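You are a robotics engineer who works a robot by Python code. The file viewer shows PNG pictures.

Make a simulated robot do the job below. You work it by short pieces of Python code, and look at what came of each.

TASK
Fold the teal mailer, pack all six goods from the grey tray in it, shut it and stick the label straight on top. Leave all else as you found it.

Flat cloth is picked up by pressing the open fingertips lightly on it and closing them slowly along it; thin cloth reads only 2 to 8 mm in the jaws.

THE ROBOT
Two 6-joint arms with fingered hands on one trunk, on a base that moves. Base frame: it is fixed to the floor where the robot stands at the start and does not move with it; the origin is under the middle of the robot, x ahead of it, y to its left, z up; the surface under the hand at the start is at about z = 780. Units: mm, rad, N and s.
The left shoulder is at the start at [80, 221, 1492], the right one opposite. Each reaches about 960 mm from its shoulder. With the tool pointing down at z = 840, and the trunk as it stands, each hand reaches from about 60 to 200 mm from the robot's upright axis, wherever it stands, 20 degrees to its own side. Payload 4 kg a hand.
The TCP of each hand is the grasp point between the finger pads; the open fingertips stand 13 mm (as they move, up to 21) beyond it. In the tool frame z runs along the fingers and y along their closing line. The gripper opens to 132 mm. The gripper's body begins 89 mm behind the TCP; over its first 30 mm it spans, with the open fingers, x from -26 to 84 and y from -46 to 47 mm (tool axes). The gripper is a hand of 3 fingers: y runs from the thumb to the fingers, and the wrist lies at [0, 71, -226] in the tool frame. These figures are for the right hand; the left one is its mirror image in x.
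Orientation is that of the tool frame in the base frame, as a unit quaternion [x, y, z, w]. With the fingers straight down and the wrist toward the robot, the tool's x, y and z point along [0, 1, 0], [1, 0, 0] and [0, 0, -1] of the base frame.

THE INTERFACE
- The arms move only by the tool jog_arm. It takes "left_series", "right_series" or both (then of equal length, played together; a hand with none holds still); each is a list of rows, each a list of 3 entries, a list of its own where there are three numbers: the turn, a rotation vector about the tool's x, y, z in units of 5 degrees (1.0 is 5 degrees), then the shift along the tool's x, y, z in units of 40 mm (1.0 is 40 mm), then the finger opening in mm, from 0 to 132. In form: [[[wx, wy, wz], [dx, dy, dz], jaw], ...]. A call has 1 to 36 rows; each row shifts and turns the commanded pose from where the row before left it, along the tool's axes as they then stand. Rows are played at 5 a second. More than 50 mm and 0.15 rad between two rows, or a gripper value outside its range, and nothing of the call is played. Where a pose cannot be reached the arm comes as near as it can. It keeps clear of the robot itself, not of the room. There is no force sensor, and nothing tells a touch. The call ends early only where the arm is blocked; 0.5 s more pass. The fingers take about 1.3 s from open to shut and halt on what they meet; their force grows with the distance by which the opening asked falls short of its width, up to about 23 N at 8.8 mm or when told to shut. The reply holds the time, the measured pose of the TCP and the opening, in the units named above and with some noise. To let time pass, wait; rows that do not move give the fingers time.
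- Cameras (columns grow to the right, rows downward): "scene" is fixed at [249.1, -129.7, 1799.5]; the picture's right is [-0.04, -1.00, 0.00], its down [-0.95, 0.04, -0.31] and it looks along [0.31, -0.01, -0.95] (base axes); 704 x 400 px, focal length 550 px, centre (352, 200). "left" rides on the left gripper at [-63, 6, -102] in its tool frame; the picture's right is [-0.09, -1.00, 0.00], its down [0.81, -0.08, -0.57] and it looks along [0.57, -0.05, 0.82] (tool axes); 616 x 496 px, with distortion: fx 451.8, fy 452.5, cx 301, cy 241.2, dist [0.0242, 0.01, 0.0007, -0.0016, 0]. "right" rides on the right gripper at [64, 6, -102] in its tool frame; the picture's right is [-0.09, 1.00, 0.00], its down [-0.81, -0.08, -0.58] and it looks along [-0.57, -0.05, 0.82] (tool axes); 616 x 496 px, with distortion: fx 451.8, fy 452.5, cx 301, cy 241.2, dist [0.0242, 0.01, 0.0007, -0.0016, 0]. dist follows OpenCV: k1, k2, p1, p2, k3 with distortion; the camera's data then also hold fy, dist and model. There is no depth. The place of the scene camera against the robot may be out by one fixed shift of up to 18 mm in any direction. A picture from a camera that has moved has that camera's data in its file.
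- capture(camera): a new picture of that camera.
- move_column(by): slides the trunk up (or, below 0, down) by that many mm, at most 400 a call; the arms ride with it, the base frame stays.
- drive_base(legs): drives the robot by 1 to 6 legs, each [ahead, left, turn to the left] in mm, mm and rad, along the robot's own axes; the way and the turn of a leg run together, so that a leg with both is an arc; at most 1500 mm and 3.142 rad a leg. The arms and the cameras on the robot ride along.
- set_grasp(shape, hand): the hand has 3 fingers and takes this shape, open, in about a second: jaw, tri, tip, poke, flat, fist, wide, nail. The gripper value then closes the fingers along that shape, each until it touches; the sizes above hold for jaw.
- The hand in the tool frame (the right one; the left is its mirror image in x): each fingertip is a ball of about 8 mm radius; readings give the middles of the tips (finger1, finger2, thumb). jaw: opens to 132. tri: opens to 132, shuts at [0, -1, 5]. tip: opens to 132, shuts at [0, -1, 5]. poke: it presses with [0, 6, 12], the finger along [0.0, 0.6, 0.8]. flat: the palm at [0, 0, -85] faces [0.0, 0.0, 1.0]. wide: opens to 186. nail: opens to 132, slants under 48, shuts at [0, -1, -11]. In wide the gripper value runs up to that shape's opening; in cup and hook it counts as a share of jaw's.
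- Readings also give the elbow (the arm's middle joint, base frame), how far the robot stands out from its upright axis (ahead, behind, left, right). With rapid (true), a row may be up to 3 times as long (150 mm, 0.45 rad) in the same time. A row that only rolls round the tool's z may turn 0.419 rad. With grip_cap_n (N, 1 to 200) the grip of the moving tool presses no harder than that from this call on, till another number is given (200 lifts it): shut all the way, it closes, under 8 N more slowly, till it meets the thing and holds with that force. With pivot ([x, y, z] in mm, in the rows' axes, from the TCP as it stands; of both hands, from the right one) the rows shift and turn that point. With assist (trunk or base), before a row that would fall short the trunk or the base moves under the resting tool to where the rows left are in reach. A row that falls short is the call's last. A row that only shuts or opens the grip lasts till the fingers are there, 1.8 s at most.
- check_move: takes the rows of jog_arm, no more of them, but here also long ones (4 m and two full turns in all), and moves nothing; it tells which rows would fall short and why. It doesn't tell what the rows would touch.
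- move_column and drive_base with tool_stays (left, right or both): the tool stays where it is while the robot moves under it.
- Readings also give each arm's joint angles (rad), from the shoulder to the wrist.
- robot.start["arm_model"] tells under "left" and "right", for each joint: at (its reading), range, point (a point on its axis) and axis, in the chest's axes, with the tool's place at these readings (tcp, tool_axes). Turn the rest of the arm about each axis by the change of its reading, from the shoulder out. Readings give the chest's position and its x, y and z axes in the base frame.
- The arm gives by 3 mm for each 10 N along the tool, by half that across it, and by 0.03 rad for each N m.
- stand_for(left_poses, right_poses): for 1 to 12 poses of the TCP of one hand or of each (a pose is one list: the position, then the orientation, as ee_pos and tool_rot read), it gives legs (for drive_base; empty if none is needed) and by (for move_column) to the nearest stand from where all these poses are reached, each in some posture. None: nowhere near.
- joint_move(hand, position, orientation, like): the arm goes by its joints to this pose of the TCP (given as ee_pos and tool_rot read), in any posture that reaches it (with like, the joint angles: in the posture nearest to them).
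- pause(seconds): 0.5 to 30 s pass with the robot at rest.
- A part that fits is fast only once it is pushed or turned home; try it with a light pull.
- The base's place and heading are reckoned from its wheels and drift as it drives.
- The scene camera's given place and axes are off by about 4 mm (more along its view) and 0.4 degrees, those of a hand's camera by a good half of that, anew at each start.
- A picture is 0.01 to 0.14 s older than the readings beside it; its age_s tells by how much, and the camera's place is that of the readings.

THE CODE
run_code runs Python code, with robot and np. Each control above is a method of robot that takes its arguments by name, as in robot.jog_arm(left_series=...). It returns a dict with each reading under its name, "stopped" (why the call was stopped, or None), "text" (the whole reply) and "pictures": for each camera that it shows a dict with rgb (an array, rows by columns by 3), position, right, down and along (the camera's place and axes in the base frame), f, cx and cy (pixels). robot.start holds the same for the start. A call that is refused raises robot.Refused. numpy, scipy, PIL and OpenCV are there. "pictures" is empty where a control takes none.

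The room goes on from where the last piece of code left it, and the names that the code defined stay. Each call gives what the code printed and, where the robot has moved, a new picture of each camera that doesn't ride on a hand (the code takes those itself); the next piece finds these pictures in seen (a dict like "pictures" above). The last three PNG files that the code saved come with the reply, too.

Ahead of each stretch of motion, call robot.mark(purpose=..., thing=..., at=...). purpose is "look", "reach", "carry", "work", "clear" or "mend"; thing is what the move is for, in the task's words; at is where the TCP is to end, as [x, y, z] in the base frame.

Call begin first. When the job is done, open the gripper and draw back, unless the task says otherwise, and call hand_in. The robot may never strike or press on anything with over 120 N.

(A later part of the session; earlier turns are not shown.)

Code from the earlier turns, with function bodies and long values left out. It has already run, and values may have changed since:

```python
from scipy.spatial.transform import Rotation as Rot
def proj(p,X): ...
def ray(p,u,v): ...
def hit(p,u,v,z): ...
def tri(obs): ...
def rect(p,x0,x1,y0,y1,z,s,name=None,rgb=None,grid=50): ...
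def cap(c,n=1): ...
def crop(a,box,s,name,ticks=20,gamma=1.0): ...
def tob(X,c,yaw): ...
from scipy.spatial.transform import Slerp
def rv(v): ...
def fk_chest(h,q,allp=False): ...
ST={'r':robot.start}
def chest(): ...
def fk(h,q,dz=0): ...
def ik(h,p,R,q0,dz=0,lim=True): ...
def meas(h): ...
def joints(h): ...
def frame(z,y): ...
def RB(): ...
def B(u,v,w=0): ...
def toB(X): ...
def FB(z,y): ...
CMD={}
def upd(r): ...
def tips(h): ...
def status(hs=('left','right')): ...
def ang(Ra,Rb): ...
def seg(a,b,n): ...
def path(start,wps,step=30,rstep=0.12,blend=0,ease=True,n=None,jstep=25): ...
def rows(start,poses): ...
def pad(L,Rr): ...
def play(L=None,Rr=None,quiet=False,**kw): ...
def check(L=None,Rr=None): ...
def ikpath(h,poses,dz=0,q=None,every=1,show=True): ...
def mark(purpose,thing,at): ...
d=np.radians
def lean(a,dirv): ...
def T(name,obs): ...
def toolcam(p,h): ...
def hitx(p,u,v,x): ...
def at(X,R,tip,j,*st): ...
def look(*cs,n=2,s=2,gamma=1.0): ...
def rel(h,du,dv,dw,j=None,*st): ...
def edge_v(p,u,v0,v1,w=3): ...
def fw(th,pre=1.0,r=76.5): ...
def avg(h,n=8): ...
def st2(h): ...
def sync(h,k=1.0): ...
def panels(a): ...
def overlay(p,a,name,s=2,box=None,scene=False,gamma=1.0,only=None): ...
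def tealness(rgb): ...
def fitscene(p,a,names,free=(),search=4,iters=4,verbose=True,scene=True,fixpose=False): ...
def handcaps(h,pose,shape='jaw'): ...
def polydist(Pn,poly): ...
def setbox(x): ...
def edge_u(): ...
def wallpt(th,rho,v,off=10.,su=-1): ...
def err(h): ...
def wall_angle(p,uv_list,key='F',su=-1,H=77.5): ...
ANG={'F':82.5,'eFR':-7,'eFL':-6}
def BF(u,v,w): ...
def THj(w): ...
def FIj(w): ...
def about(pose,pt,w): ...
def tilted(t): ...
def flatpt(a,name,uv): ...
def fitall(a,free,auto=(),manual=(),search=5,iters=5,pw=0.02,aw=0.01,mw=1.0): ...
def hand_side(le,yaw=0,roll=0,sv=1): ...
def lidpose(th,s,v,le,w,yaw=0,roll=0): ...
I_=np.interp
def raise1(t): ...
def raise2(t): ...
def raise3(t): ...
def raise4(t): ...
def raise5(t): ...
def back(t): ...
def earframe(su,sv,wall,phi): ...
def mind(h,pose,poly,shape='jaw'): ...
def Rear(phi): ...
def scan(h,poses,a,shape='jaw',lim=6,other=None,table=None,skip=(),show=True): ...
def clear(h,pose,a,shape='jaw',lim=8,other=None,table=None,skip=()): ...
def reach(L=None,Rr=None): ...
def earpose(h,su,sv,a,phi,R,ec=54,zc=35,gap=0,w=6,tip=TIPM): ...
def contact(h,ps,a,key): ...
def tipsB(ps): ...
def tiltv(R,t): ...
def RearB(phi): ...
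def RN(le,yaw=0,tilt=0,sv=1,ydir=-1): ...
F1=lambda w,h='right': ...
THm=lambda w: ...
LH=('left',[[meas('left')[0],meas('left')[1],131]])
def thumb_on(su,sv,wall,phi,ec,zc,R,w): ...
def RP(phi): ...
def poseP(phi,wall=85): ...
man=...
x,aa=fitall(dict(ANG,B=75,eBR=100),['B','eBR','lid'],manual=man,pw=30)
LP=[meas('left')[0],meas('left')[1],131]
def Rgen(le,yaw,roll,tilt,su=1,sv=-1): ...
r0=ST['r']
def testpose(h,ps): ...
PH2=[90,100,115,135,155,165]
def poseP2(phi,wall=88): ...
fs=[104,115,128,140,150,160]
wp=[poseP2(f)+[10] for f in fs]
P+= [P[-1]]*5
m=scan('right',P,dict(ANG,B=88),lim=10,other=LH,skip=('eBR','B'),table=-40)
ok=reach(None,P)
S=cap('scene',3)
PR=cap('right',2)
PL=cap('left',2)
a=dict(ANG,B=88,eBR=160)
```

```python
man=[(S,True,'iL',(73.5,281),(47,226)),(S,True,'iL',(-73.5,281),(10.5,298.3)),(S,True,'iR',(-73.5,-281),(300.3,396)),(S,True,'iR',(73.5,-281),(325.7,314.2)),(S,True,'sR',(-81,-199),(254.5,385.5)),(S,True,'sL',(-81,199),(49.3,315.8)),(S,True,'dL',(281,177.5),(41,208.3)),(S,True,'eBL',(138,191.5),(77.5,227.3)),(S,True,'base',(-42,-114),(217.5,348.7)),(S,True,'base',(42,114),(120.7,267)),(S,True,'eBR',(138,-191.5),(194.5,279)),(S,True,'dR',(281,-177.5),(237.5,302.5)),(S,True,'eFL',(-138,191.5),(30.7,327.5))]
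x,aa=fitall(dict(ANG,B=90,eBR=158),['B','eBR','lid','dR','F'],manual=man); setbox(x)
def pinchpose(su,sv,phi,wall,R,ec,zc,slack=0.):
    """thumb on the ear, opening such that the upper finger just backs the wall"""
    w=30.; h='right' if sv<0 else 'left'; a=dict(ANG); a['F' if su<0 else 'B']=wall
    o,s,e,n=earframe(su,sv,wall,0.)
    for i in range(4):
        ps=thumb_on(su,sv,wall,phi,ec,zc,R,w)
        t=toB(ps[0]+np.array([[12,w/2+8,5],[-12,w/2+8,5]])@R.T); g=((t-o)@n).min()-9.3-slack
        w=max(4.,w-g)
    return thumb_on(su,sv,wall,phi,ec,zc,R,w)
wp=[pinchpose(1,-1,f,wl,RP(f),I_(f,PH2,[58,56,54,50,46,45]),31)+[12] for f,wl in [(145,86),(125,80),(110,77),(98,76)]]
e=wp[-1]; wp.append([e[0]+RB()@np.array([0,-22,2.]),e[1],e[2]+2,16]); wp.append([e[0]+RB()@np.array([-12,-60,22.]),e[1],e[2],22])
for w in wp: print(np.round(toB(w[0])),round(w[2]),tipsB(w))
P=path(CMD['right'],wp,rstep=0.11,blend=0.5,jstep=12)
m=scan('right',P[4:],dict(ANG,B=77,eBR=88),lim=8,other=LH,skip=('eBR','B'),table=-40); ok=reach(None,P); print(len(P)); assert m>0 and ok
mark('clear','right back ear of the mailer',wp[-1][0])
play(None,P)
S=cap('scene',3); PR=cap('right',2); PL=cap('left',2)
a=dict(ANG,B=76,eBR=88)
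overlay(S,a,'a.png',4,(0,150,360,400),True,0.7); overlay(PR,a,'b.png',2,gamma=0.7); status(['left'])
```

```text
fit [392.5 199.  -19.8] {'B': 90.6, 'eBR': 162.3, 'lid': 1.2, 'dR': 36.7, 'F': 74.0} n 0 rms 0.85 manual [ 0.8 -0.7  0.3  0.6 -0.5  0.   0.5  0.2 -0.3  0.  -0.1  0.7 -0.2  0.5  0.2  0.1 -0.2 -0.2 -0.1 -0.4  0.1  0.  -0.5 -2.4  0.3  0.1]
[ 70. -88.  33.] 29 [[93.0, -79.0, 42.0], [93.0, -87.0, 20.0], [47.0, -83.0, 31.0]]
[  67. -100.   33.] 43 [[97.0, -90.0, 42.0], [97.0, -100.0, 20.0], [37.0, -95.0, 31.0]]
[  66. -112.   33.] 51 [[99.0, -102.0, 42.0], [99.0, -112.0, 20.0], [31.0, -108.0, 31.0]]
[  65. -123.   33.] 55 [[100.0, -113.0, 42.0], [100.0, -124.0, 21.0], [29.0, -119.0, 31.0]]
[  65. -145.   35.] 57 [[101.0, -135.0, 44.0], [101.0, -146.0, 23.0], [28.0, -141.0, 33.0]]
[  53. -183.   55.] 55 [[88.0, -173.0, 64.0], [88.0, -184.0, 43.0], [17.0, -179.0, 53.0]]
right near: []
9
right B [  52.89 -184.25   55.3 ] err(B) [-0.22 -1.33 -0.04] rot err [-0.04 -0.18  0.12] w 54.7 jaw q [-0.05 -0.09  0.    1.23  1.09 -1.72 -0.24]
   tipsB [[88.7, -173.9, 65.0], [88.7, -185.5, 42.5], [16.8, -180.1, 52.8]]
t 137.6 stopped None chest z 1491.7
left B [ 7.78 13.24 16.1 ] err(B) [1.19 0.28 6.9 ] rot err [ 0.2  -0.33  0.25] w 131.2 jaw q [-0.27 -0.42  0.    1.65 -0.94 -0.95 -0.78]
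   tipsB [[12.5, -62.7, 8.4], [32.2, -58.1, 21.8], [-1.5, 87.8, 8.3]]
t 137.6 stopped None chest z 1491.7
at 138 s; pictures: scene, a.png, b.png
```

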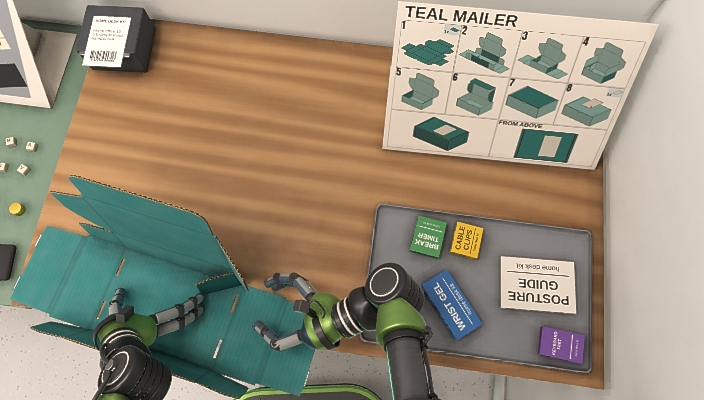

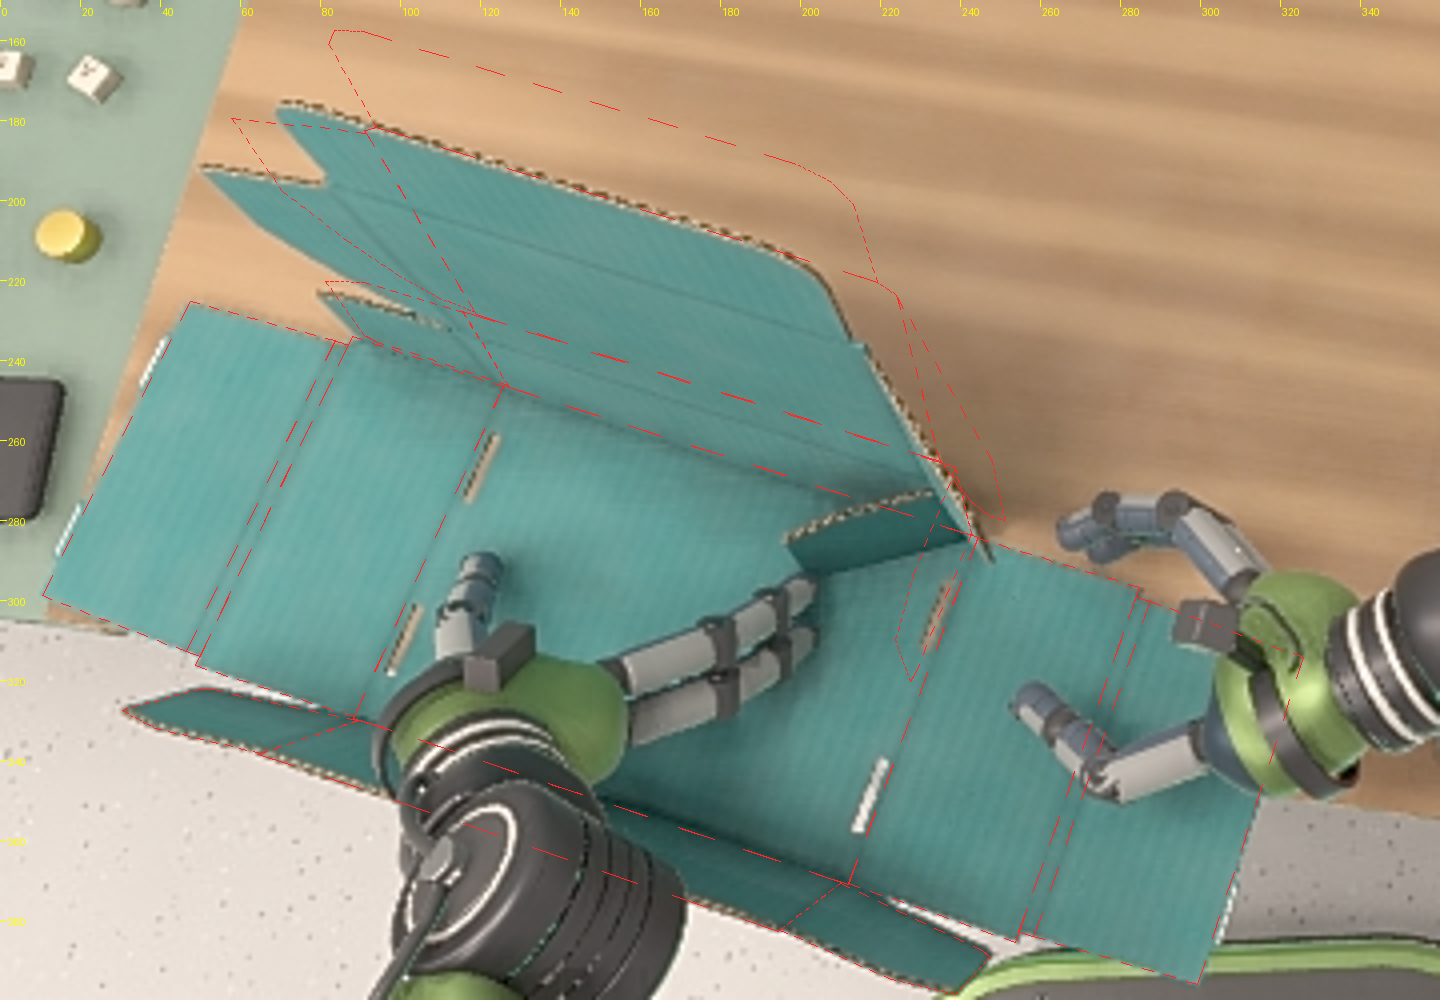

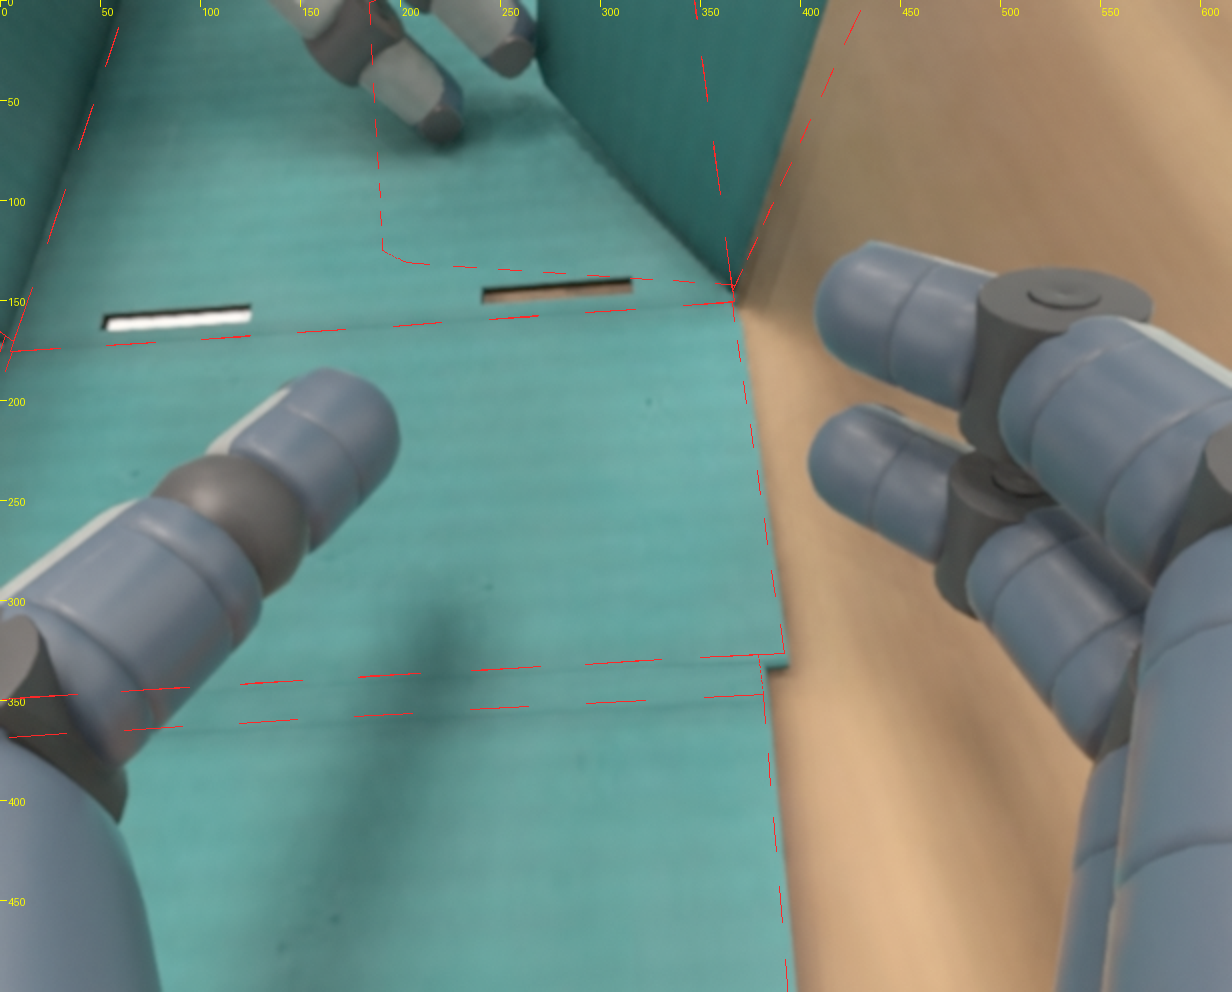

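```python
ANG.update(B=82,lid=1,dR=37,eBR=143,F=74)
PF=[-8,13,30,50,70,90,100,115,135,155,165]
def RFf(phi,sv=-1): return Rgen(I_(phi,PF,[50,50,50,50,52,54,55,56,57,58,58]),I_(phi,PF,[10,8,5,2,0,0,0,0,0,0,0]),I_(phi,PF,[25,32,42,62,78,87,90,90,90,90,90]),I_(phi,PF,[22,19,11,4,0,0,0,0,0,0,0]),-1,sv)
def poseF(phi,wall=77,sv=-1):
    return thumb_on(-1,sv,wall,phi,I_(phi,PF,[64,64,64,63,61,58,56,54,50,46,45]),I_(phi,PF,[15,15.5,18,23,28,32,33,33,33,33,33]),RFf(phi,sv),I_(phi,PF,[12,14,22,44,64,68,62,48,34,18,10]))
pre=poseF(-8,74); pre=[pre[0]+RB()@np.array([-12,0,1.]),pre[1],pre[2],20]
c=CMD['right']; sl=Slerp([0,1],Rot.from_matrix([c[1],pre[1]]))
wp=[[B(-25,-232,75),sl(0.45).as_matrix(),35],[B(-122,-222,50),sl(0.88).as_matrix(),14],pre]+[poseF(f,wl)+[9] for f,wl in [(-4,74),(10,76),(26,77)]]
P=path(c,wp,step=32,rstep=0.135,blend=0.7)
L=path(CMD['left'],[rel('left',0,0,0,112)],jstep=8)
LH=('left',[[meas('left')[0],meas('left')[1],120]])
n=len(P); print(n,[contact('right',p,ANG,'eFR')[0] for p in P])
m=scan('right',P,ANG,lim=12,other=LH,skip=('eFR',)); ok=reach(L,P); ikpath('right',P,every=2)
print([np.round(p[0]+p[1]@[0,71,-226]).tolist() for p in P[::3]])
```

```text
24 [93.4, 88.2, 82.7, 78.5, 75.5, 72.4, 70.5, 68.6, 62.3, 52.8, 36.4, 21.8, 11.7, 12.4, 10.5, 4.3, 8.2, 9.5, 3.8, -4.9, -7.6, -9.2, -10.9, -7.8]
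right near: [(4.4, 21, 'thd', 'sR'), (8.8, 21, 'thd', 'rR'), (8.8, 21, 'thm', 'sR'), (8.9, 21, 'thm', 'rR'), (9.6, 21, 'thm', 'iR'), (10.6, 21, 'thd', 'iR')]
right ik err max 0.0 at 7 min [-1.65 -0.57  0.    1.37 -0.77 -1.69 -0.44] max [-0.09 -0.16  0.    1.9   0.97 -1.12  0.48] end [-1.35 -0.39  0.    1.61 -0.77 -1.16 -0.01]
[[374.0, -203.0, 945.0], [333.0, -185.0, 992.0], [277.0, -162.0, 1030.0], [208.0, -123.0, 1042.0], [132.0, -79.0, 1030.0], [68.0, -38.0, 1000.0], [67.0, 0.0, 967.0], [97.0, -16.0, 970.0]]
at 138 s; pictures: scene
```

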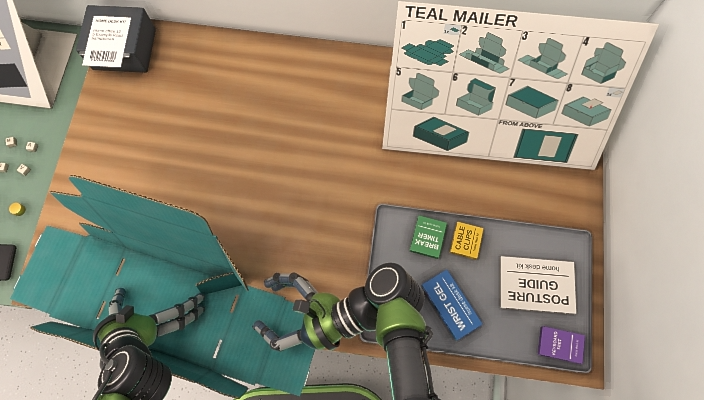

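```python
def RFf(phi,sv=-1): return Rgen(I_(phi,PF,[50,50,50,50,52,54,55,56,57,58,58]),I_(phi,PF,[3,3,2,0,0,0,0,0,0,0,0]),I_(phi,PF,[24,32,42,62,78,87,90,90,90,90,90]),I_(phi,PF,[19,17,11,4,0,0,0,0,0,0,0]),-1,sv)
pre=poseF(-8,74); pre=[pre[0]+RB()@np.array([-14,0,1.]),pre[1],pre[2],20]
sl=Slerp([0,1],Rot.from_matrix([c[1],pre[1]]))
wp=[[B(-25,-232,72),sl(0.45).as_matrix(),35],[B(-126,-226,50),sl(0.88).as_matrix(),14],pre]+[poseF(f,wl)+[9] for f,wl in [(-4,74),(10,76),(28,77)]]
P=path(c,wp,step=34,rstep=0.135,blend=0.7)
print(len(P),[contact('right',p,ANG,'eFR')[0] for p in P])
m=scan('right',P,ANG,lim=12,other=LH,skip=('eFR',)); ok=reach(L,P); assert ok and m>2
mark('work','right front ear of the mailer',wp[-1][0])
play(L,P)
S=cap('scene',3); PR=cap('right',2); PL=cap('left',2)
a=dict(ANG,F=77,eFR=28,eBR=90)
overlay(S,a,'a.png',4,(0,150,360,400),True,0.7); overlay(PR,a,'b.png',2,gamma=0.7)
```

```text
25 [93.6, 88.6, 83.1, 79.1, 75.5, 72.3, 70.3, 68.7, 63.3, 53.9, 37.9, 24.0, 15.3, 16.6, 14.2, 11.0, 9.0, 12.2, 7.9, 0.1, -8.4, -7.4, -9.3, -9.7, -6.6]
right near: [(4.5, 22, 'thd', 'sR'), (8.8, 21, 'thm', 'sR'), (9.3, 22, 'thd', 'rR'), (9.4, 22, 'thm', 'rR'), (10.4, 22, 'thm', 'iR'), (11.4, 22, 'thd', 'iR')]
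left B [ 8.42 11.45 18.7 ] err(B) [ 1.84 -1.51  9.5 ] rot err [ 0.1  -0.97 -0.06] w 109.1 jaw q [-0.26 -0.42  0.    1.66 -0.93 -0.94 -0.78]
   tipsB [[11.5, -50.9, 10.2], [31.8, -48.7, 23.7], [1.4, 71.1, 12.2]]
right B [ -77.77 -172.59   28.5 ] err(B) [-0.15 -0.91 -0.58] rot err [ 0.12 -0.17  0.02] w 21.5 jaw q [-1.3  -0.41  0.    1.63 -0.77 -1.09 -0.11]
   tipsB [[-97.9, -163.9, 25.0], [-83.0, -153.8, 41.5], [-62.0, -179.6, 17.5]]
t 144.2 stopped None chest z 1491.4
at 144 s; pictures: scene, a.png, b.png
```

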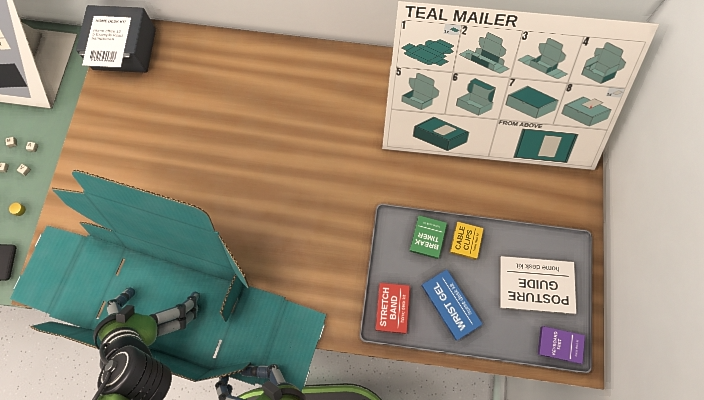

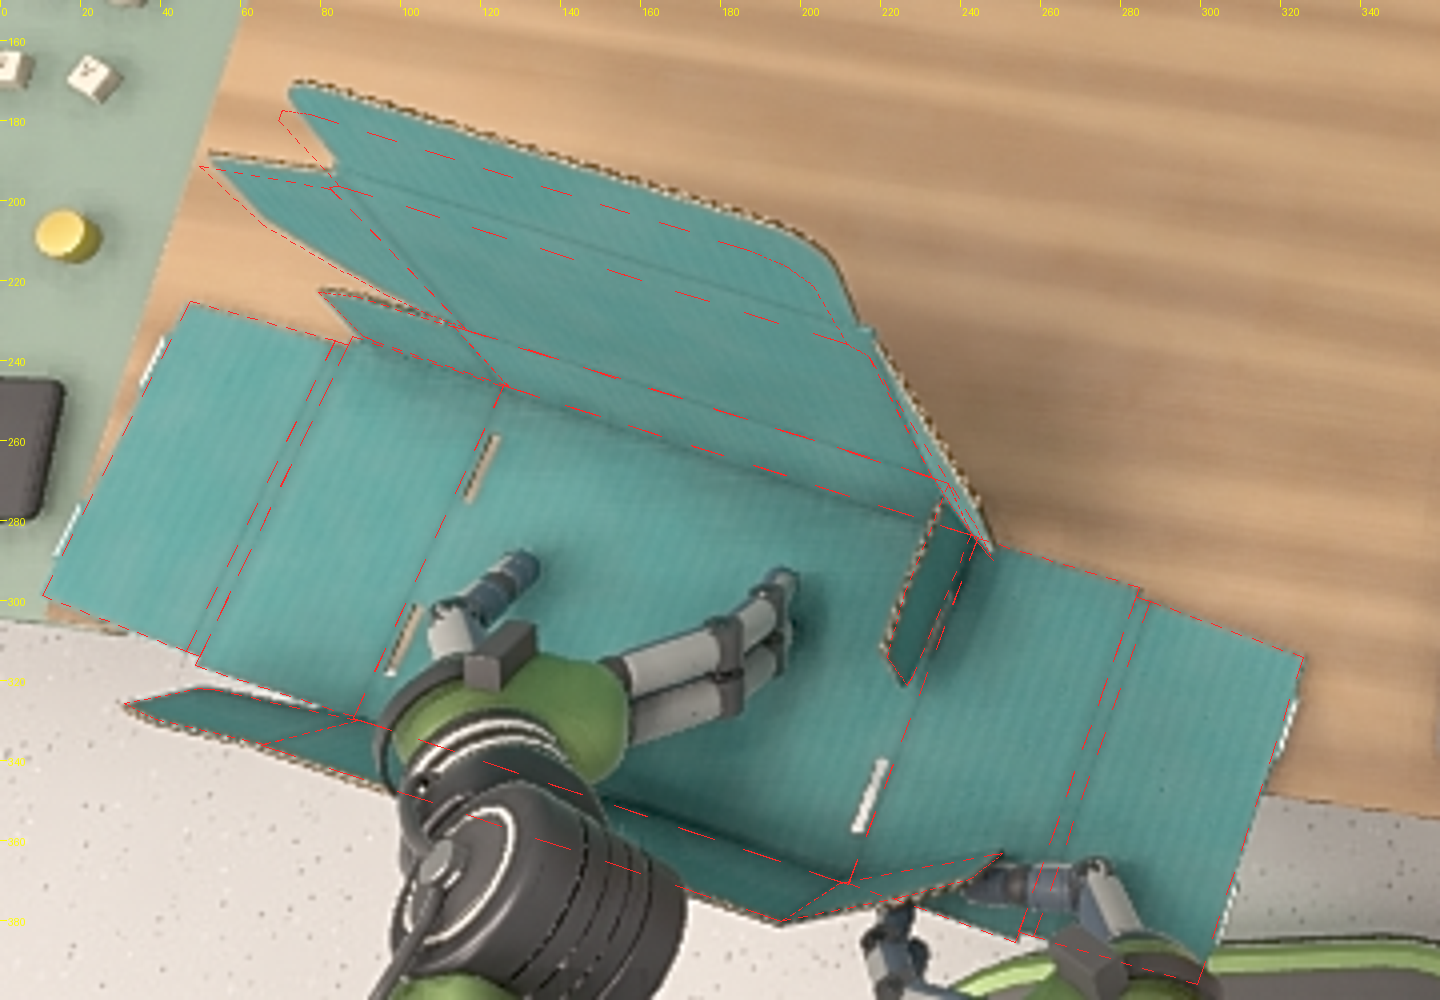

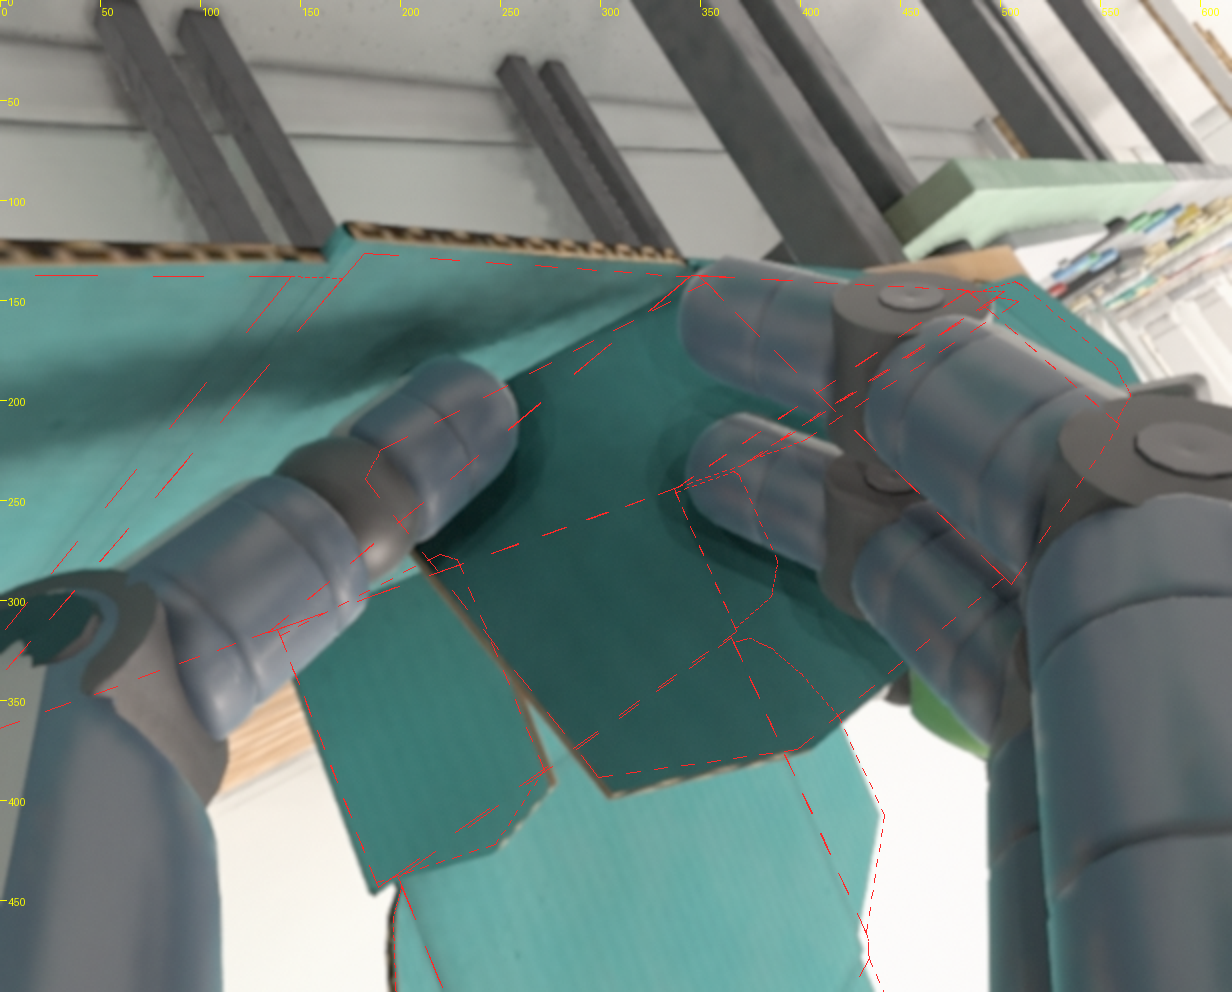

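```python
ANG.update(B=81,lid=0.5,eBR=90,F=76,eFR=29)
LH=('left',[[meas('left')[0],meas('left')[1],110]])
ecs=lambda f:I_(f,PH2,[58,56,54,50,46,45])
w1=[poseF(f,77)+[15] for f in (45,58,70,80,90,100)]
w2=[pinchpose(-1,-1,f,wl,RFf(f),ecs(f),33)+[11] for f,wl in [(112,81),(126,85),(140,86),(154,86)]]
P1=path(CMD['right'],w1+w2,rstep=0.12,blend=0.5,jstep=11); P1+=[P1[-1]]*6
w3=[pinchpose(-1,-1,f,wl,RFf(f),ecs(f),33)+[13] for f,wl in [(135,87),(112,87),(97,87)]]
e=w3[-1]; w3+=[[e[0]+RB()@np.array([0,-24,2.]),e[1],e[2]+6,18],[e[0]+RB()@np.array([-14,-62,18.]),e[1],e[2]+4,24]]
P2=path(P1[-1],w3,rstep=0.12,blend=0.5,jstep=13); P=P1+P2
for f,w in zip((45,58,70,80,90,100,112,126,140,154),w1+w2):
    a=dict(ANG,F=77 if f<=100 else 85,eFR=f); print(f,round(w[2]),contact('right',w,a,'eFR'),contact('right',w,a,'F')[:2],tipsB(w))
m=scan('right',P,dict(ANG,F=85),lim=12,other=LH,skip=('eFR','F')); ok=reach(None,P); print(len(P1),len(P2),m,ok)
print([clear('left',LH[1][0],dict(ANG,F=88,eFR=e),lim=12,skip=('base',))[:2] for e in (120,140,156)])
```

```text
45 38 (-0.0, 'thd', array([ -47., -169.,   22.])) (15.9, 'f2d') [[-101.0, -155.0, 31.0], [-89.0, -142.0, 48.0], [-47.0, -169.0, 22.0]]
58 52 (0.0, 'thd', array([ -37., -158.,   25.])) (9.7, 'f2d') [[-106.0, -149.0, 33.0], [-98.0, -135.0, 50.0], [-37.0, -158.0, 25.0]]
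70 64 (-0.0, 'thd', array([ -31., -147.,   28.])) (10.8, 'f2d') [[-113.0, -144.0, 32.0], [-108.0, -129.0, 50.0], [-31.0, -147.0, 28.0]]
80 66 (0.0, 'thd', array([ -29., -137.,   30.])) (9.5, 'f2d') [[-113.0, -137.0, 29.0], [-109.0, -123.0, 48.0], [-29.0, -137.0, 30.0]]
90 68 (-0.0, 'thd', array([ -28., -127.,   32.])) (11.9, 'f2d') [[-114.0, -131.0, 26.0], [-112.0, -117.0, 45.0], [-28.0, -127.0, 32.0]]
100 62 (0.0, 'thd', array([ -29., -117.,   33.])) (8.6, 'f2d') [[-108.0, -124.0, 23.0], [-108.0, -110.0, 43.0], [-29.0, -117.0, 33.0]]
112 49 (-0.7, 'thd', array([ -31., -106.,   33.])) (3.0, 'f2d') [[-96.0, -112.0, 23.0], [-96.0, -99.0, 43.0], [-31.0, -106.0, 33.0]]
126 41 (0.0, 'thd', array([-35., -95.,  33.])) (-0.0, 'f2d') [[-93.0, -101.0, 23.0], [-93.0, -88.0, 43.0], [-35.0, -95.0, 33.0]]
140 32 (0.4, 'thd', array([-43., -86.,  33.])) (-0.7, 'f2d') [[-93.0, -92.0, 23.0], [-93.0, -79.0, 43.0], [-43.0, -86.0, 33.0]]
154 22 (0.5, 'thd', array([-53., -80.,  33.])) (-0.7, 'f2d') [[-93.0, -86.0, 23.0], [-93.0, -73.0, 43.0], [-53.0, -80.0, 33.0]]
right near: [(7.0, 0, 'thd', 'sR'), (30.0, 10, 'thd', 'Of2p'), (31.8, 18, 'thd', 'Of2m')]
18 8 7.0 True
[[(2.5, 'cam', 'F'), (7.8, 'stalk', 'F')], [(2.5, 'cam', 'F'), (7.8, 'stalk', 'F')], [(2.5, 'cam', 'F'), (7.8, 'stalk', 'F')]]
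at 144 s; pictures: scene
```

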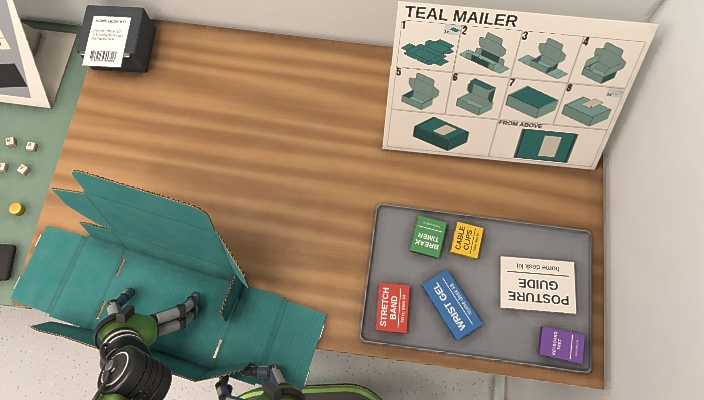

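```python
mark('work','right front ear of the mailer',P1[-1][0])
play(None,P1)
S1_=cap('scene',2); PR1=cap('right',1)
mark('clear','right front ear of the mailer',P2[-1][0])
play(None,P2)
S=cap('scene',3); PR=cap('right',2); PL=cap('left',2)
overlay(S1_,dict(ANG,F=88,eFR=155),'c.png',3,(0,150,360,400),True,0.7)
a=dict(ANG,F=82,eFR=85)
overlay(S,a,'a.png',4,(0,150,360,400),True,0.7); overlay(PR,a,'b.png',2,gamma=0.7)
```

```text
right B [-72.56 -85.16  36.7 ] err(B) [ 1.   -1.49  1.31] rot err [ 0.18 -0.2   0.21] w 17.7 jaw q [-1.19 -0.27  0.    1.38 -1.47 -0.67 -0.16]
   tipsB [[-86.2, -87.7, 23.8], [-85.7, -74.6, 44.5], [-52.5, -81.5, 35.0]]
t 148.4 stopped None chest z 1491.4
right B [ -72.04 -187.64   54.3 ] err(B) [ 0.9  -2.25  0.26] rot err [ 0.24 -0.38  0.02] w 55.2 jaw q [-1.15 -0.53  0.    1.65 -1.4  -0.65 -0.26]
   tipsB [[-108.3, -190.1, 42.2], [-108.1, -176.5, 61.7], [-35.1, -184.4, 52.0]]
t 150.7 stopped None chest z 1491.4
at 151 s; pictures: scene, c.png, a.png, b.png
```

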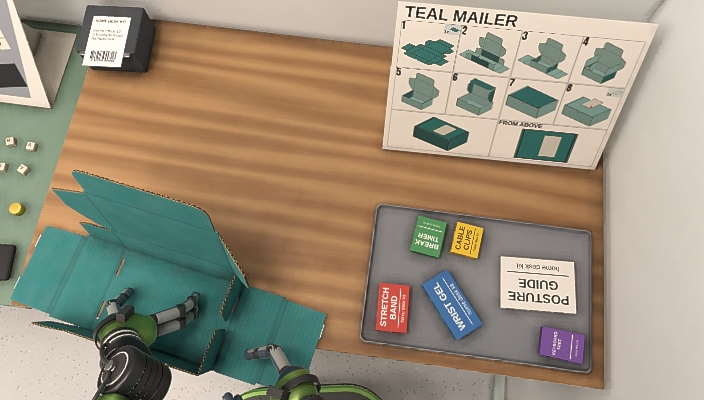

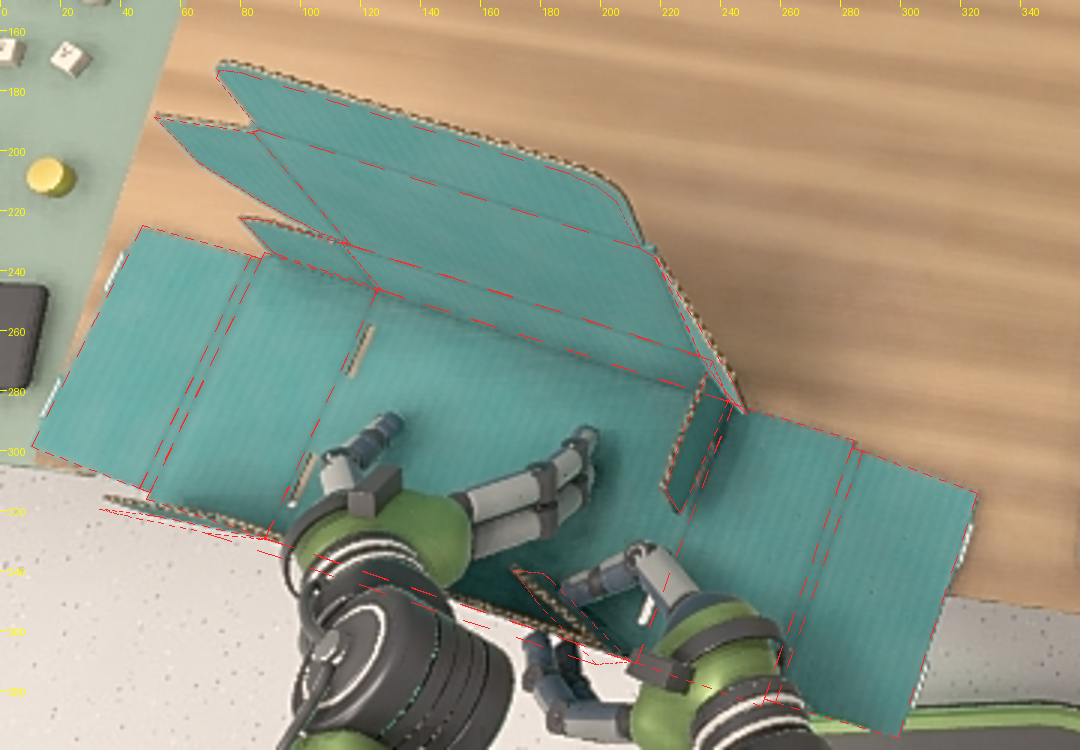

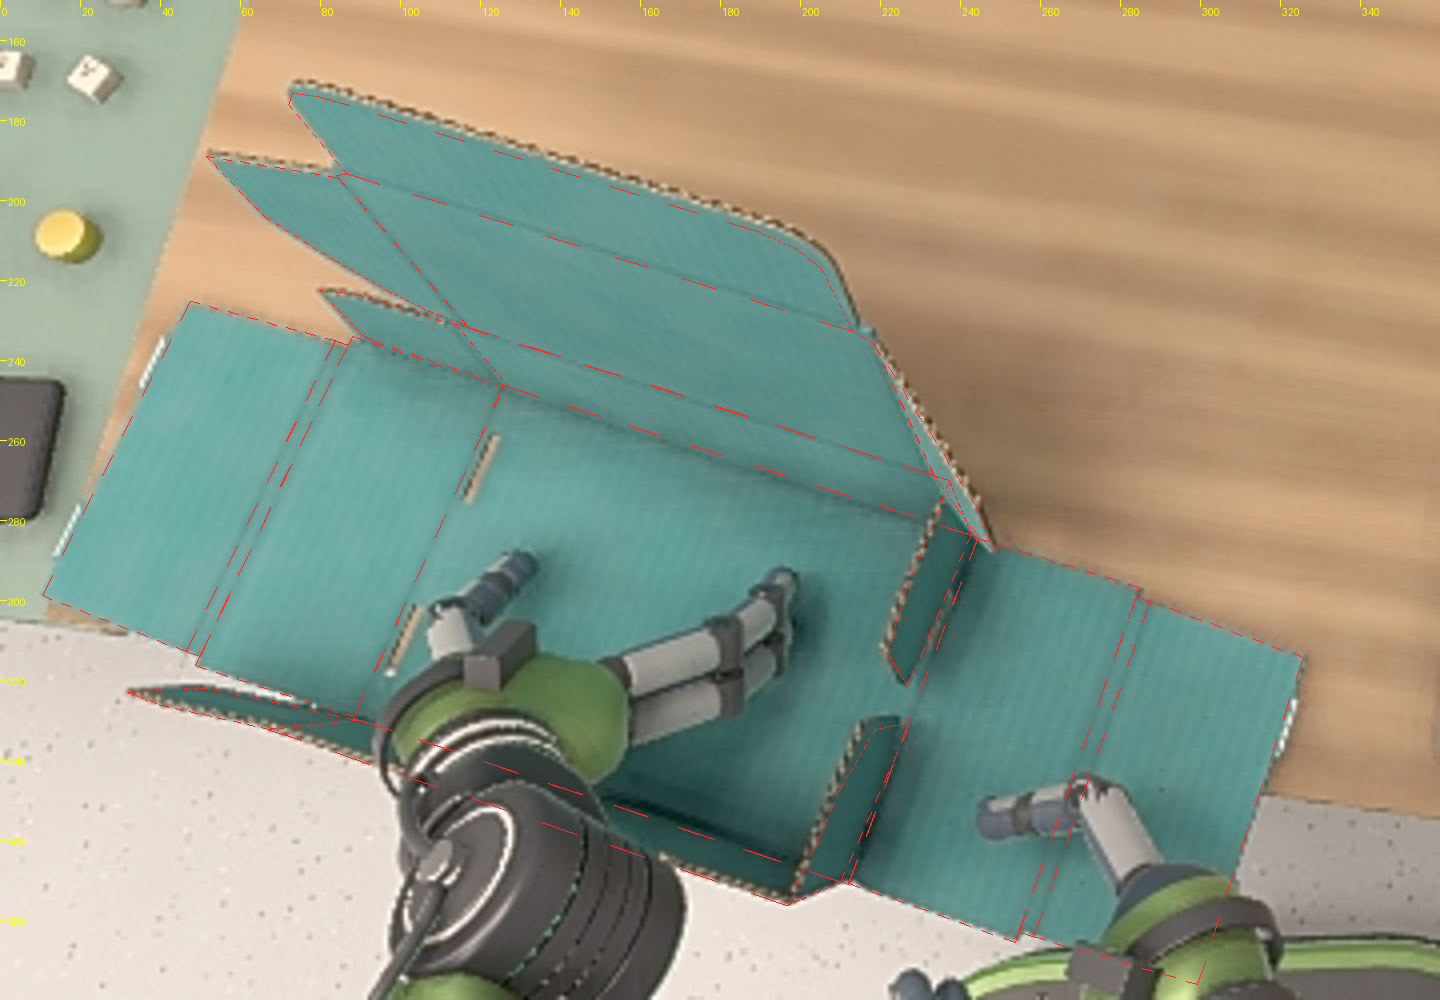

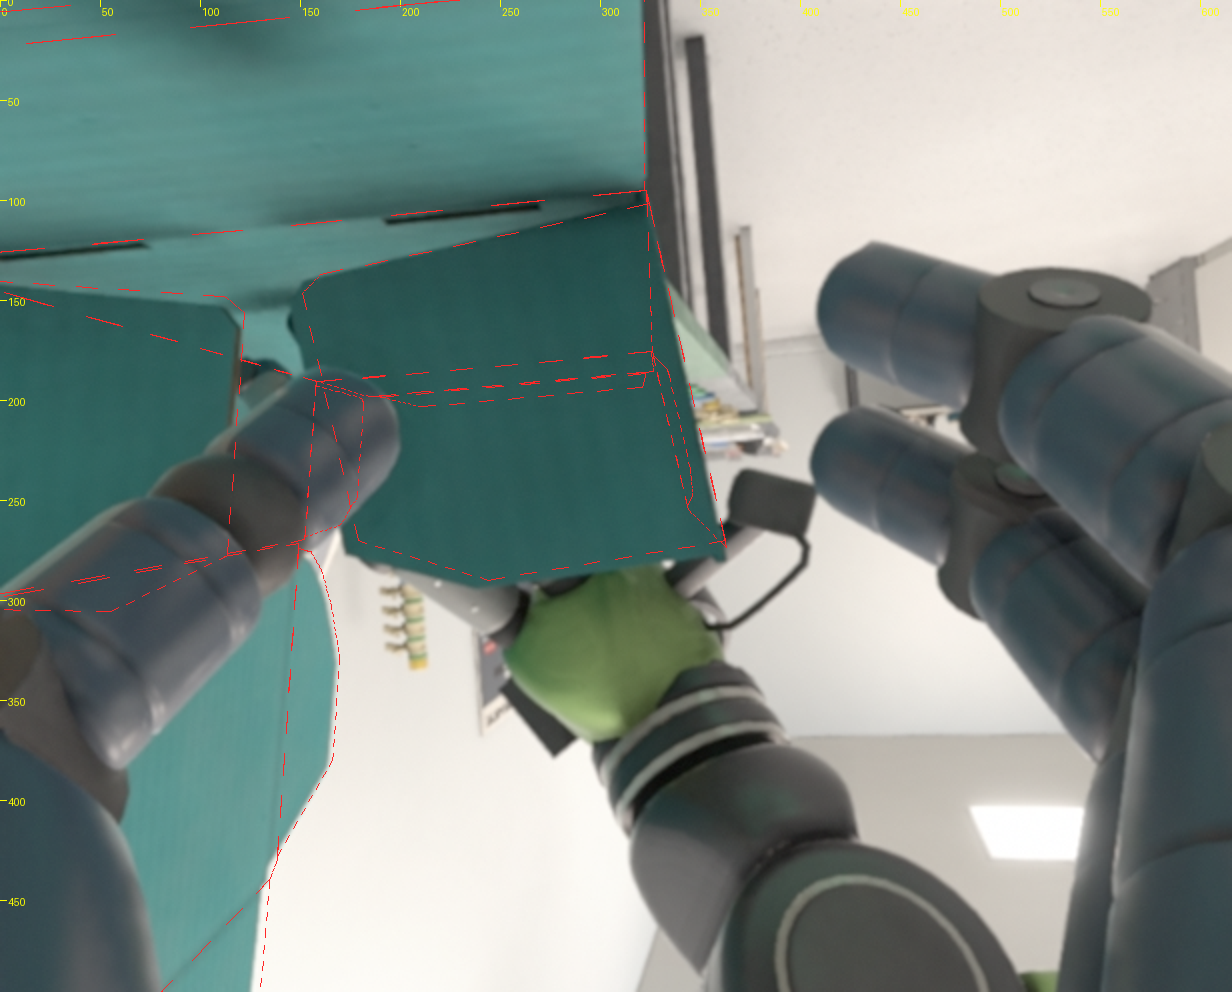

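```python
man=[(S,True,'iL',(73.5,281),(47.3,225.3)),(S,True,'iL',(-73.5,281),(10.5,298.5)),(S,True,'iR',(-73.5,-281),(299.7,395.7)),(S,True,'iR',(73.5,-281),(325.7,314)),(S,True,'sR',(-81,-199),(254.5,385.3)),(S,True,'sL',(-81,199),(49.3,315.8)),(S,True,'dL',(281,177.5),(52,188)),(S,True,'eBL',(138,191.5),(79.5,222.3)),(S,True,'base',(42,114),(120.7,267)),(S,True,'eBR',(138,-191.5),(221,313.5)),(S,True,'eBR',(85.5,-191.5),(226.3,321.2)),(S,True,'dR',(225,-177.5),(248.7,287.3)),(S,True,'eFL',(-138,191.5),(31.7,322.7)),(S,True,'eFR',(-138,-191.5),(215.5,330)),(S,True,'eFR',(-85.5,-191.5),(224.5,329.3)),(S,True,'F',(-156.5,-117),(197,376))]
x,aa=fitall(dict(ANG,F=82,eFR=87),['B','eBR','lid','dR','F','eFR','eFL'],manual=man); setbox(x); ANG.update({k:round(float(aa[k]),1) for k in ['B','eBR','lid','dR','F','eFR','eFL']}); print(ANG,edge_u())
def flappt(a,s,rho,off):
    p0=flatpt(a,'dR',(80.5+rho,-110-s)); e=flatpt(a,'dR',(80.5+rho,-111-s))-p0; up=flatpt(a,'dR',(81.5+rho,-110-s))-p0; n=np.cross(up,e)
    return p0+n*np.sign(n[0])*off
def twist(phi,yaw,w,s=12,le=72):
    a=dict(ANG,dR=phi); return at(B(*flappt(a,s,168,10.)),RN(le,yaw),THm(w),w)
def contacts(h,ps,a,key):
    poly=panels(a)[key]; o={}
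    for n,A,Bb,r in handcaps(h,ps):
        dd=(polydist(np.linspace(A,Bb,13),poly)-r-1).min()
        if dd<12: o[n]=round(float(dd),1)
    return o
q=joints('right')
for phi,yw,w in [(37,0,30),(37,0,10),(25,5,10),(10,18,10),(0,28,10),(-15,42,10),(-15,48,10),(-15,42,4)]:
    ps=twist(phi,yw,w); q,e=ik('right',ps[0],ps[1],q); a=dict(ANG,dR=phi)
    print((phi,yw,w),np.round(toB(ps[0])),contacts('right',ps,a,'dR'),contacts('right',ps,a,'lid'),round(e,1),np.round(q,2),np.round(ps[0]+ps[1]@[0,71,-226]))
```

```text
fit [393.  199.5 -19.8] {'B': 81.8, 'eBR': 90.9, 'lid': -1.6, 'dR': 37.3, 'F': 82.4, 'eFR': 89.7, 'eFL': -6.3} n 0 rms 0.24 manual [ 0.2 -0.2  0.1  0.3 -0.2 -0.   0.2  0.  -0.6 -0.1 -0.3  0.5  0.1 -0.   0.3  0.5 -0.4 -0.7  0.2 -0.1 -0.1 -0.4  0.1  0.2  0.2  0.1  0.3  0.5 -0.4 -0.1 -0.1
 -0.3]
{'F': 82.4, 'eFR': 89.7, 'eFL': -6.3, 'B': 81.8, 'lid': -1.6, 'dR': 37.3, 'eBR': 90.9, 'eBL': -0.8} -34.272207479315
(37, 0, 30) [  84. -130.  169.] {'f1m': 11.3, 'thd': 0.0} {'thd': 5.6} 0.0 [-0.42 -0.35  0.    1.71 -1.95  0.09  0.15] [ 288. -129. 1018.]
(37, 0, 10) [  94. -130.  169.] {'f1d': -1.6, 'f1m': -4.0, 'f1p': 4.0, 'f2d': 6.0, 'f2m': 2.4, 'f2p': 3.9, 'thd': 0.0} {'thd': 5.6} 0.0 [-0.39 -0.33  0.    1.7  -1.9   0.12  0.1 ] [ 298. -132. 1018.]
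(25, 5, 10) [  97. -131.  168.] {'f1d': 0.3, 'f1m': 2.4, 'f1p': 5.8, 'f2d': 7.6, 'f2m': 9.0, 'f2p': 6.8, 'thd': 0.0} {'thd': 5.6} 0.0 [-0.31 -0.3   0.    1.67 -1.76  0.28 -0.08] [ 317. -145. 1018.]
(10, 18, 10) [ 103. -132.  167.] {'f1d': 0.7, 'f1m': 4.4, 'f1p': 7.0, 'f2d': 8.0, 'f2m': 11.2, 'f2p': 7.4, 'thd': 0.0} {'thd': 5.6} 0.0 [-0.18 -0.19  0.    1.57 -1.73  0.63 -0.18] [ 367. -171. 1017.]
(0, 28, 10) [ 106. -132.  167.] {'f1d': 0.7, 'f1m': 4.5, 'f1p': 7.1, 'f2d': 8.0, 'f2m': 11.4, 'f2p': 6.9, 'thd': 0.0} {'thd': 5.6} 0.0 [-0.12 -0.08  0.    1.47 -1.74  0.85 -0.23] [ 409. -183. 1017.]
(-15, 42, 10) [ 112. -132.  167.] {'f1d': 1.1, 'f1m': 5.7, 'f1p': 7.6, 'f2d': 8.2, 'f2p': 6.5, 'thd': 0.0} {'thd': 5.6} 0.0 [-0.09  0.08  0.    1.29 -1.74  1.11 -0.31] [ 470. -187. 1016.]
(-15, 48, 10) [ 113. -132.  167.] {'f1d': -0.5, 'f1m': 0.2, 'f1p': 4.9, 'f2d': 7.2, 'f2m': 6.6, 'f2p': 3.4, 'thd': 0.0} {'thd': 5.6} 0.0 [-0.09  0.15  0.    1.2  -1.75  1.21 -0.35] [ 494. -186. 1016.]
(-15, 42, 4) [ 114. -130.  167.] {'f1d': -4.1, 'f1m': 1.5, 'f1p': 3.8, 'f2d': 2.9, 'f2m': 8.4, 'f2p': 3.0, 'thd': 0.0} {'f2d': 11.9, 'thd': 5.6} 0.0 [-0.09  0.09  0.    1.28 -1.74  1.11 -0.31] [ 472. -186. 1016.]
at 151 s; pictures: none, as the robot has not moved
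```

```python
t1=twist(37,8,34); t0=[t1[0]+RB()@np.array([-14,-62,0.]),RN(72,6),74,32]
tm=[t1[0]+RB()@np.array([-16,-12,0.]),RN(72,8),66,20]
wpT=[[B(-10,-205,120),RN(66,4),70,36],t0,tm,twist(25,16,16)+[14],twist(5,32,10)+[14],twist(-18,52,10)+[14]]
PT=path(CMD['right'],wpT,rstep=0.12,blend=0.6,jstep=18)
Q,E=ikpath('right',PT); np.set_printoptions(linewidth=200); print(np.round(Q,2))
print([min(contacts('right',p,ANG,'dR').values(),default=99) for p in PT])
scan('right',PT,ANG,lim=12,other=LH,skip=('dR',)); print(reach(None,PT))
```

```text
right ik err max 16.6 at 3 min [-1.03 -0.59  0.    1.13 -2.86 -0.52 -0.38] max [-0.09  0.21  0.    1.8  -1.44  1.27  1.01] end [-0.09  0.21  0.    1.13 -1.75  1.27 -0.38]
[[-1.03 -0.55  0.    1.67 -1.44 -0.52 -0.26]
 [-0.77 -0.58  0.    1.72 -1.66 -0.26 -0.14]
 [-0.55 -0.59  0.    1.75 -2.86 -0.07  1.  ]
 [-0.5  -0.58  0.    1.8  -2.86 -0.03  1.01]
 [-0.23 -0.51  0.    1.77 -1.54  0.34 -0.37]
 [-0.15 -0.46  0.    1.77 -1.61  0.43 -0.29]
 [-0.17 -0.42  0.    1.76 -1.64  0.43 -0.24]
 [-0.24 -0.39  0.    1.74 -1.67  0.38 -0.2 ]
 [-0.29 -0.36  0.    1.72 -1.69  0.35 -0.16]
 [-0.26 -0.32  0.    1.68 -1.71  0.42 -0.16]
 [-0.22 -0.27  0.    1.65 -1.72  0.5  -0.16]
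 [-0.19 -0.22  0.    1.61 -1.73  0.58 -0.18]
 [-0.15 -0.15  0.    1.54 -1.73  0.74 -0.21]
 [-0.11 -0.08  0.    1.47 -1.74  0.88 -0.24]
 [-0.1  -0.    0.    1.38 -1.74  1.01 -0.27]
 [-0.09  0.08  0.    1.29 -1.74  1.12 -0.31]
 [-0.09  0.16  0.    1.18 -1.75  1.22 -0.36]
 [-0.09  0.21  0.    1.13 -1.75  1.27 -0.38]]
[99, 99, 99, 99, 99, 99, 99, 99, 8.9, 4.1, 0.3, -10.4, -10.2, -9.1, -7.4, -4.4, -1.2, 0.5]
right near: [(5.1, 12, 'thd', 'lid')]
right hand would fall short: row 3, 4, 5, 6 (row 3: the arm can't take that pose from this posture; short by 8.0 mm and 0.017 rad; another posture of the arm reaches the last pose; with assist the robot looks for a place from which the rows are in reach)
False
at 151 s; pictures: scene
```

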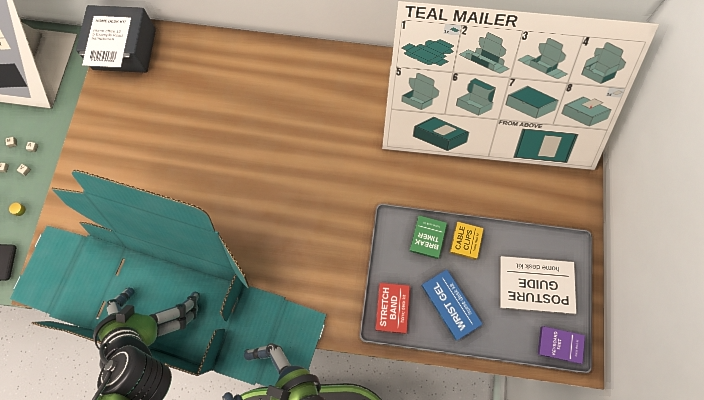

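```python
def twist(phi,yaw,w,s=10,le=72,ro=-58,rho=150):
    a=dict(ANG,dR=phi); return at(B(*flappt(a,s,rho,10.)),Rgen(le,yaw,ro,0),THm(w),w)
q=joints('right')
for phi,yw,w in [(37,0,50),(37,0,30),(25,5,22),(10,15,18),(0,22,18),(-15,34,18),(-15,40,18),(-15,40,14)]:
    ps=twist(phi,yw,w); q,e=ik('right',ps[0],ps[1],q); a=dict(ANG,dR=phi)
    print((phi,yw,w),np.round(toB(ps[0])),contacts('right',ps,a,'dR'),contacts('right',ps,a,'lid'),round(e,1),np.round(q,2),np.round(ps[0]+ps[1]@[0,71,-226]))
```

```text
(37, 0, 50) [  77. -123.  168.] {'f2p': 11.4, 'thd': 0.0} {'thd': 4.1} 0.0 [-0.46 -0.33  0.    1.8   0.08 -0.5  -1.44] [ 299. -112. 1053.]
(37, 0, 30) [  85. -124.  163.] {'f1p': 11.8, 'f2m': 8.9, 'f2p': 1.0, 'thd': 0.0} {'thd': 4.1} 0.0 [-0.43 -0.32  0.    1.78  0.13 -0.49 -1.5 ] [ 306. -117. 1048.]
(25, 5, 22) [  92. -126.  160.] {'f1p': 10.6, 'f2m': 11.2, 'f2p': -0.2, 'thd': 0.0} {'thd': 4.1} 0.0 [-0.35 -0.28  0.    1.74  0.4  -0.54 -1.83] [ 327. -131. 1046.]
(10, 15, 18) [  98. -127.  159.] {'f1p': 11.0, 'f2d': 10.0, 'f2p': -0.1, 'thd': 0.0} {'thd': 4.1} 0.0 [-0.25 -0.2   0.    1.66  0.7  -0.69 -2.23] [ 365. -150. 1044.]
(0, 22, 18) [ 100. -127.  158.] {'f2d': 10.1, 'f2p': 1.5, 'thd': -0.0} {'thd': 4.1} 0.0 [-0.2  -0.14  0.    1.6   0.82 -0.81 -2.41] [ 392. -159. 1044.]
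(-15, 34, 18) [ 104. -127.  158.] {'f2d': 9.9, 'f2p': 3.0, 'thd': -0.0} {'f2d': 11.4, 'thd': 4.1} 0.0 [-0.16 -0.01  0.    1.48  0.92 -1.   -2.62] [ 440. -166. 1044.]
(-15, 40, 18) [ 105. -128.  158.] {'f1p': 9.4, 'f2d': 9.9, 'f2p': -0.8, 'thd': -0.0} {'thd': 4.1} 0.0 [-0.14  0.05  0.    1.41  0.95 -1.09 -2.71] [ 463. -167. 1044.]
(-15, 40, 14) [ 107. -127.  157.] {'f1d': 11.9, 'f1p': 7.4, 'f2d': 6.3, 'f2m': 11.4, 'f2p': -3.0, 'thd': -0.0} {'f2d': 9.0, 'thd': 4.1} 0.0 [-0.14  0.05  0.    1.4   0.95 -1.09 -2.71] [ 464. -167. 1043.]
at 151 s; pictures: none, as the robot has not moved
```

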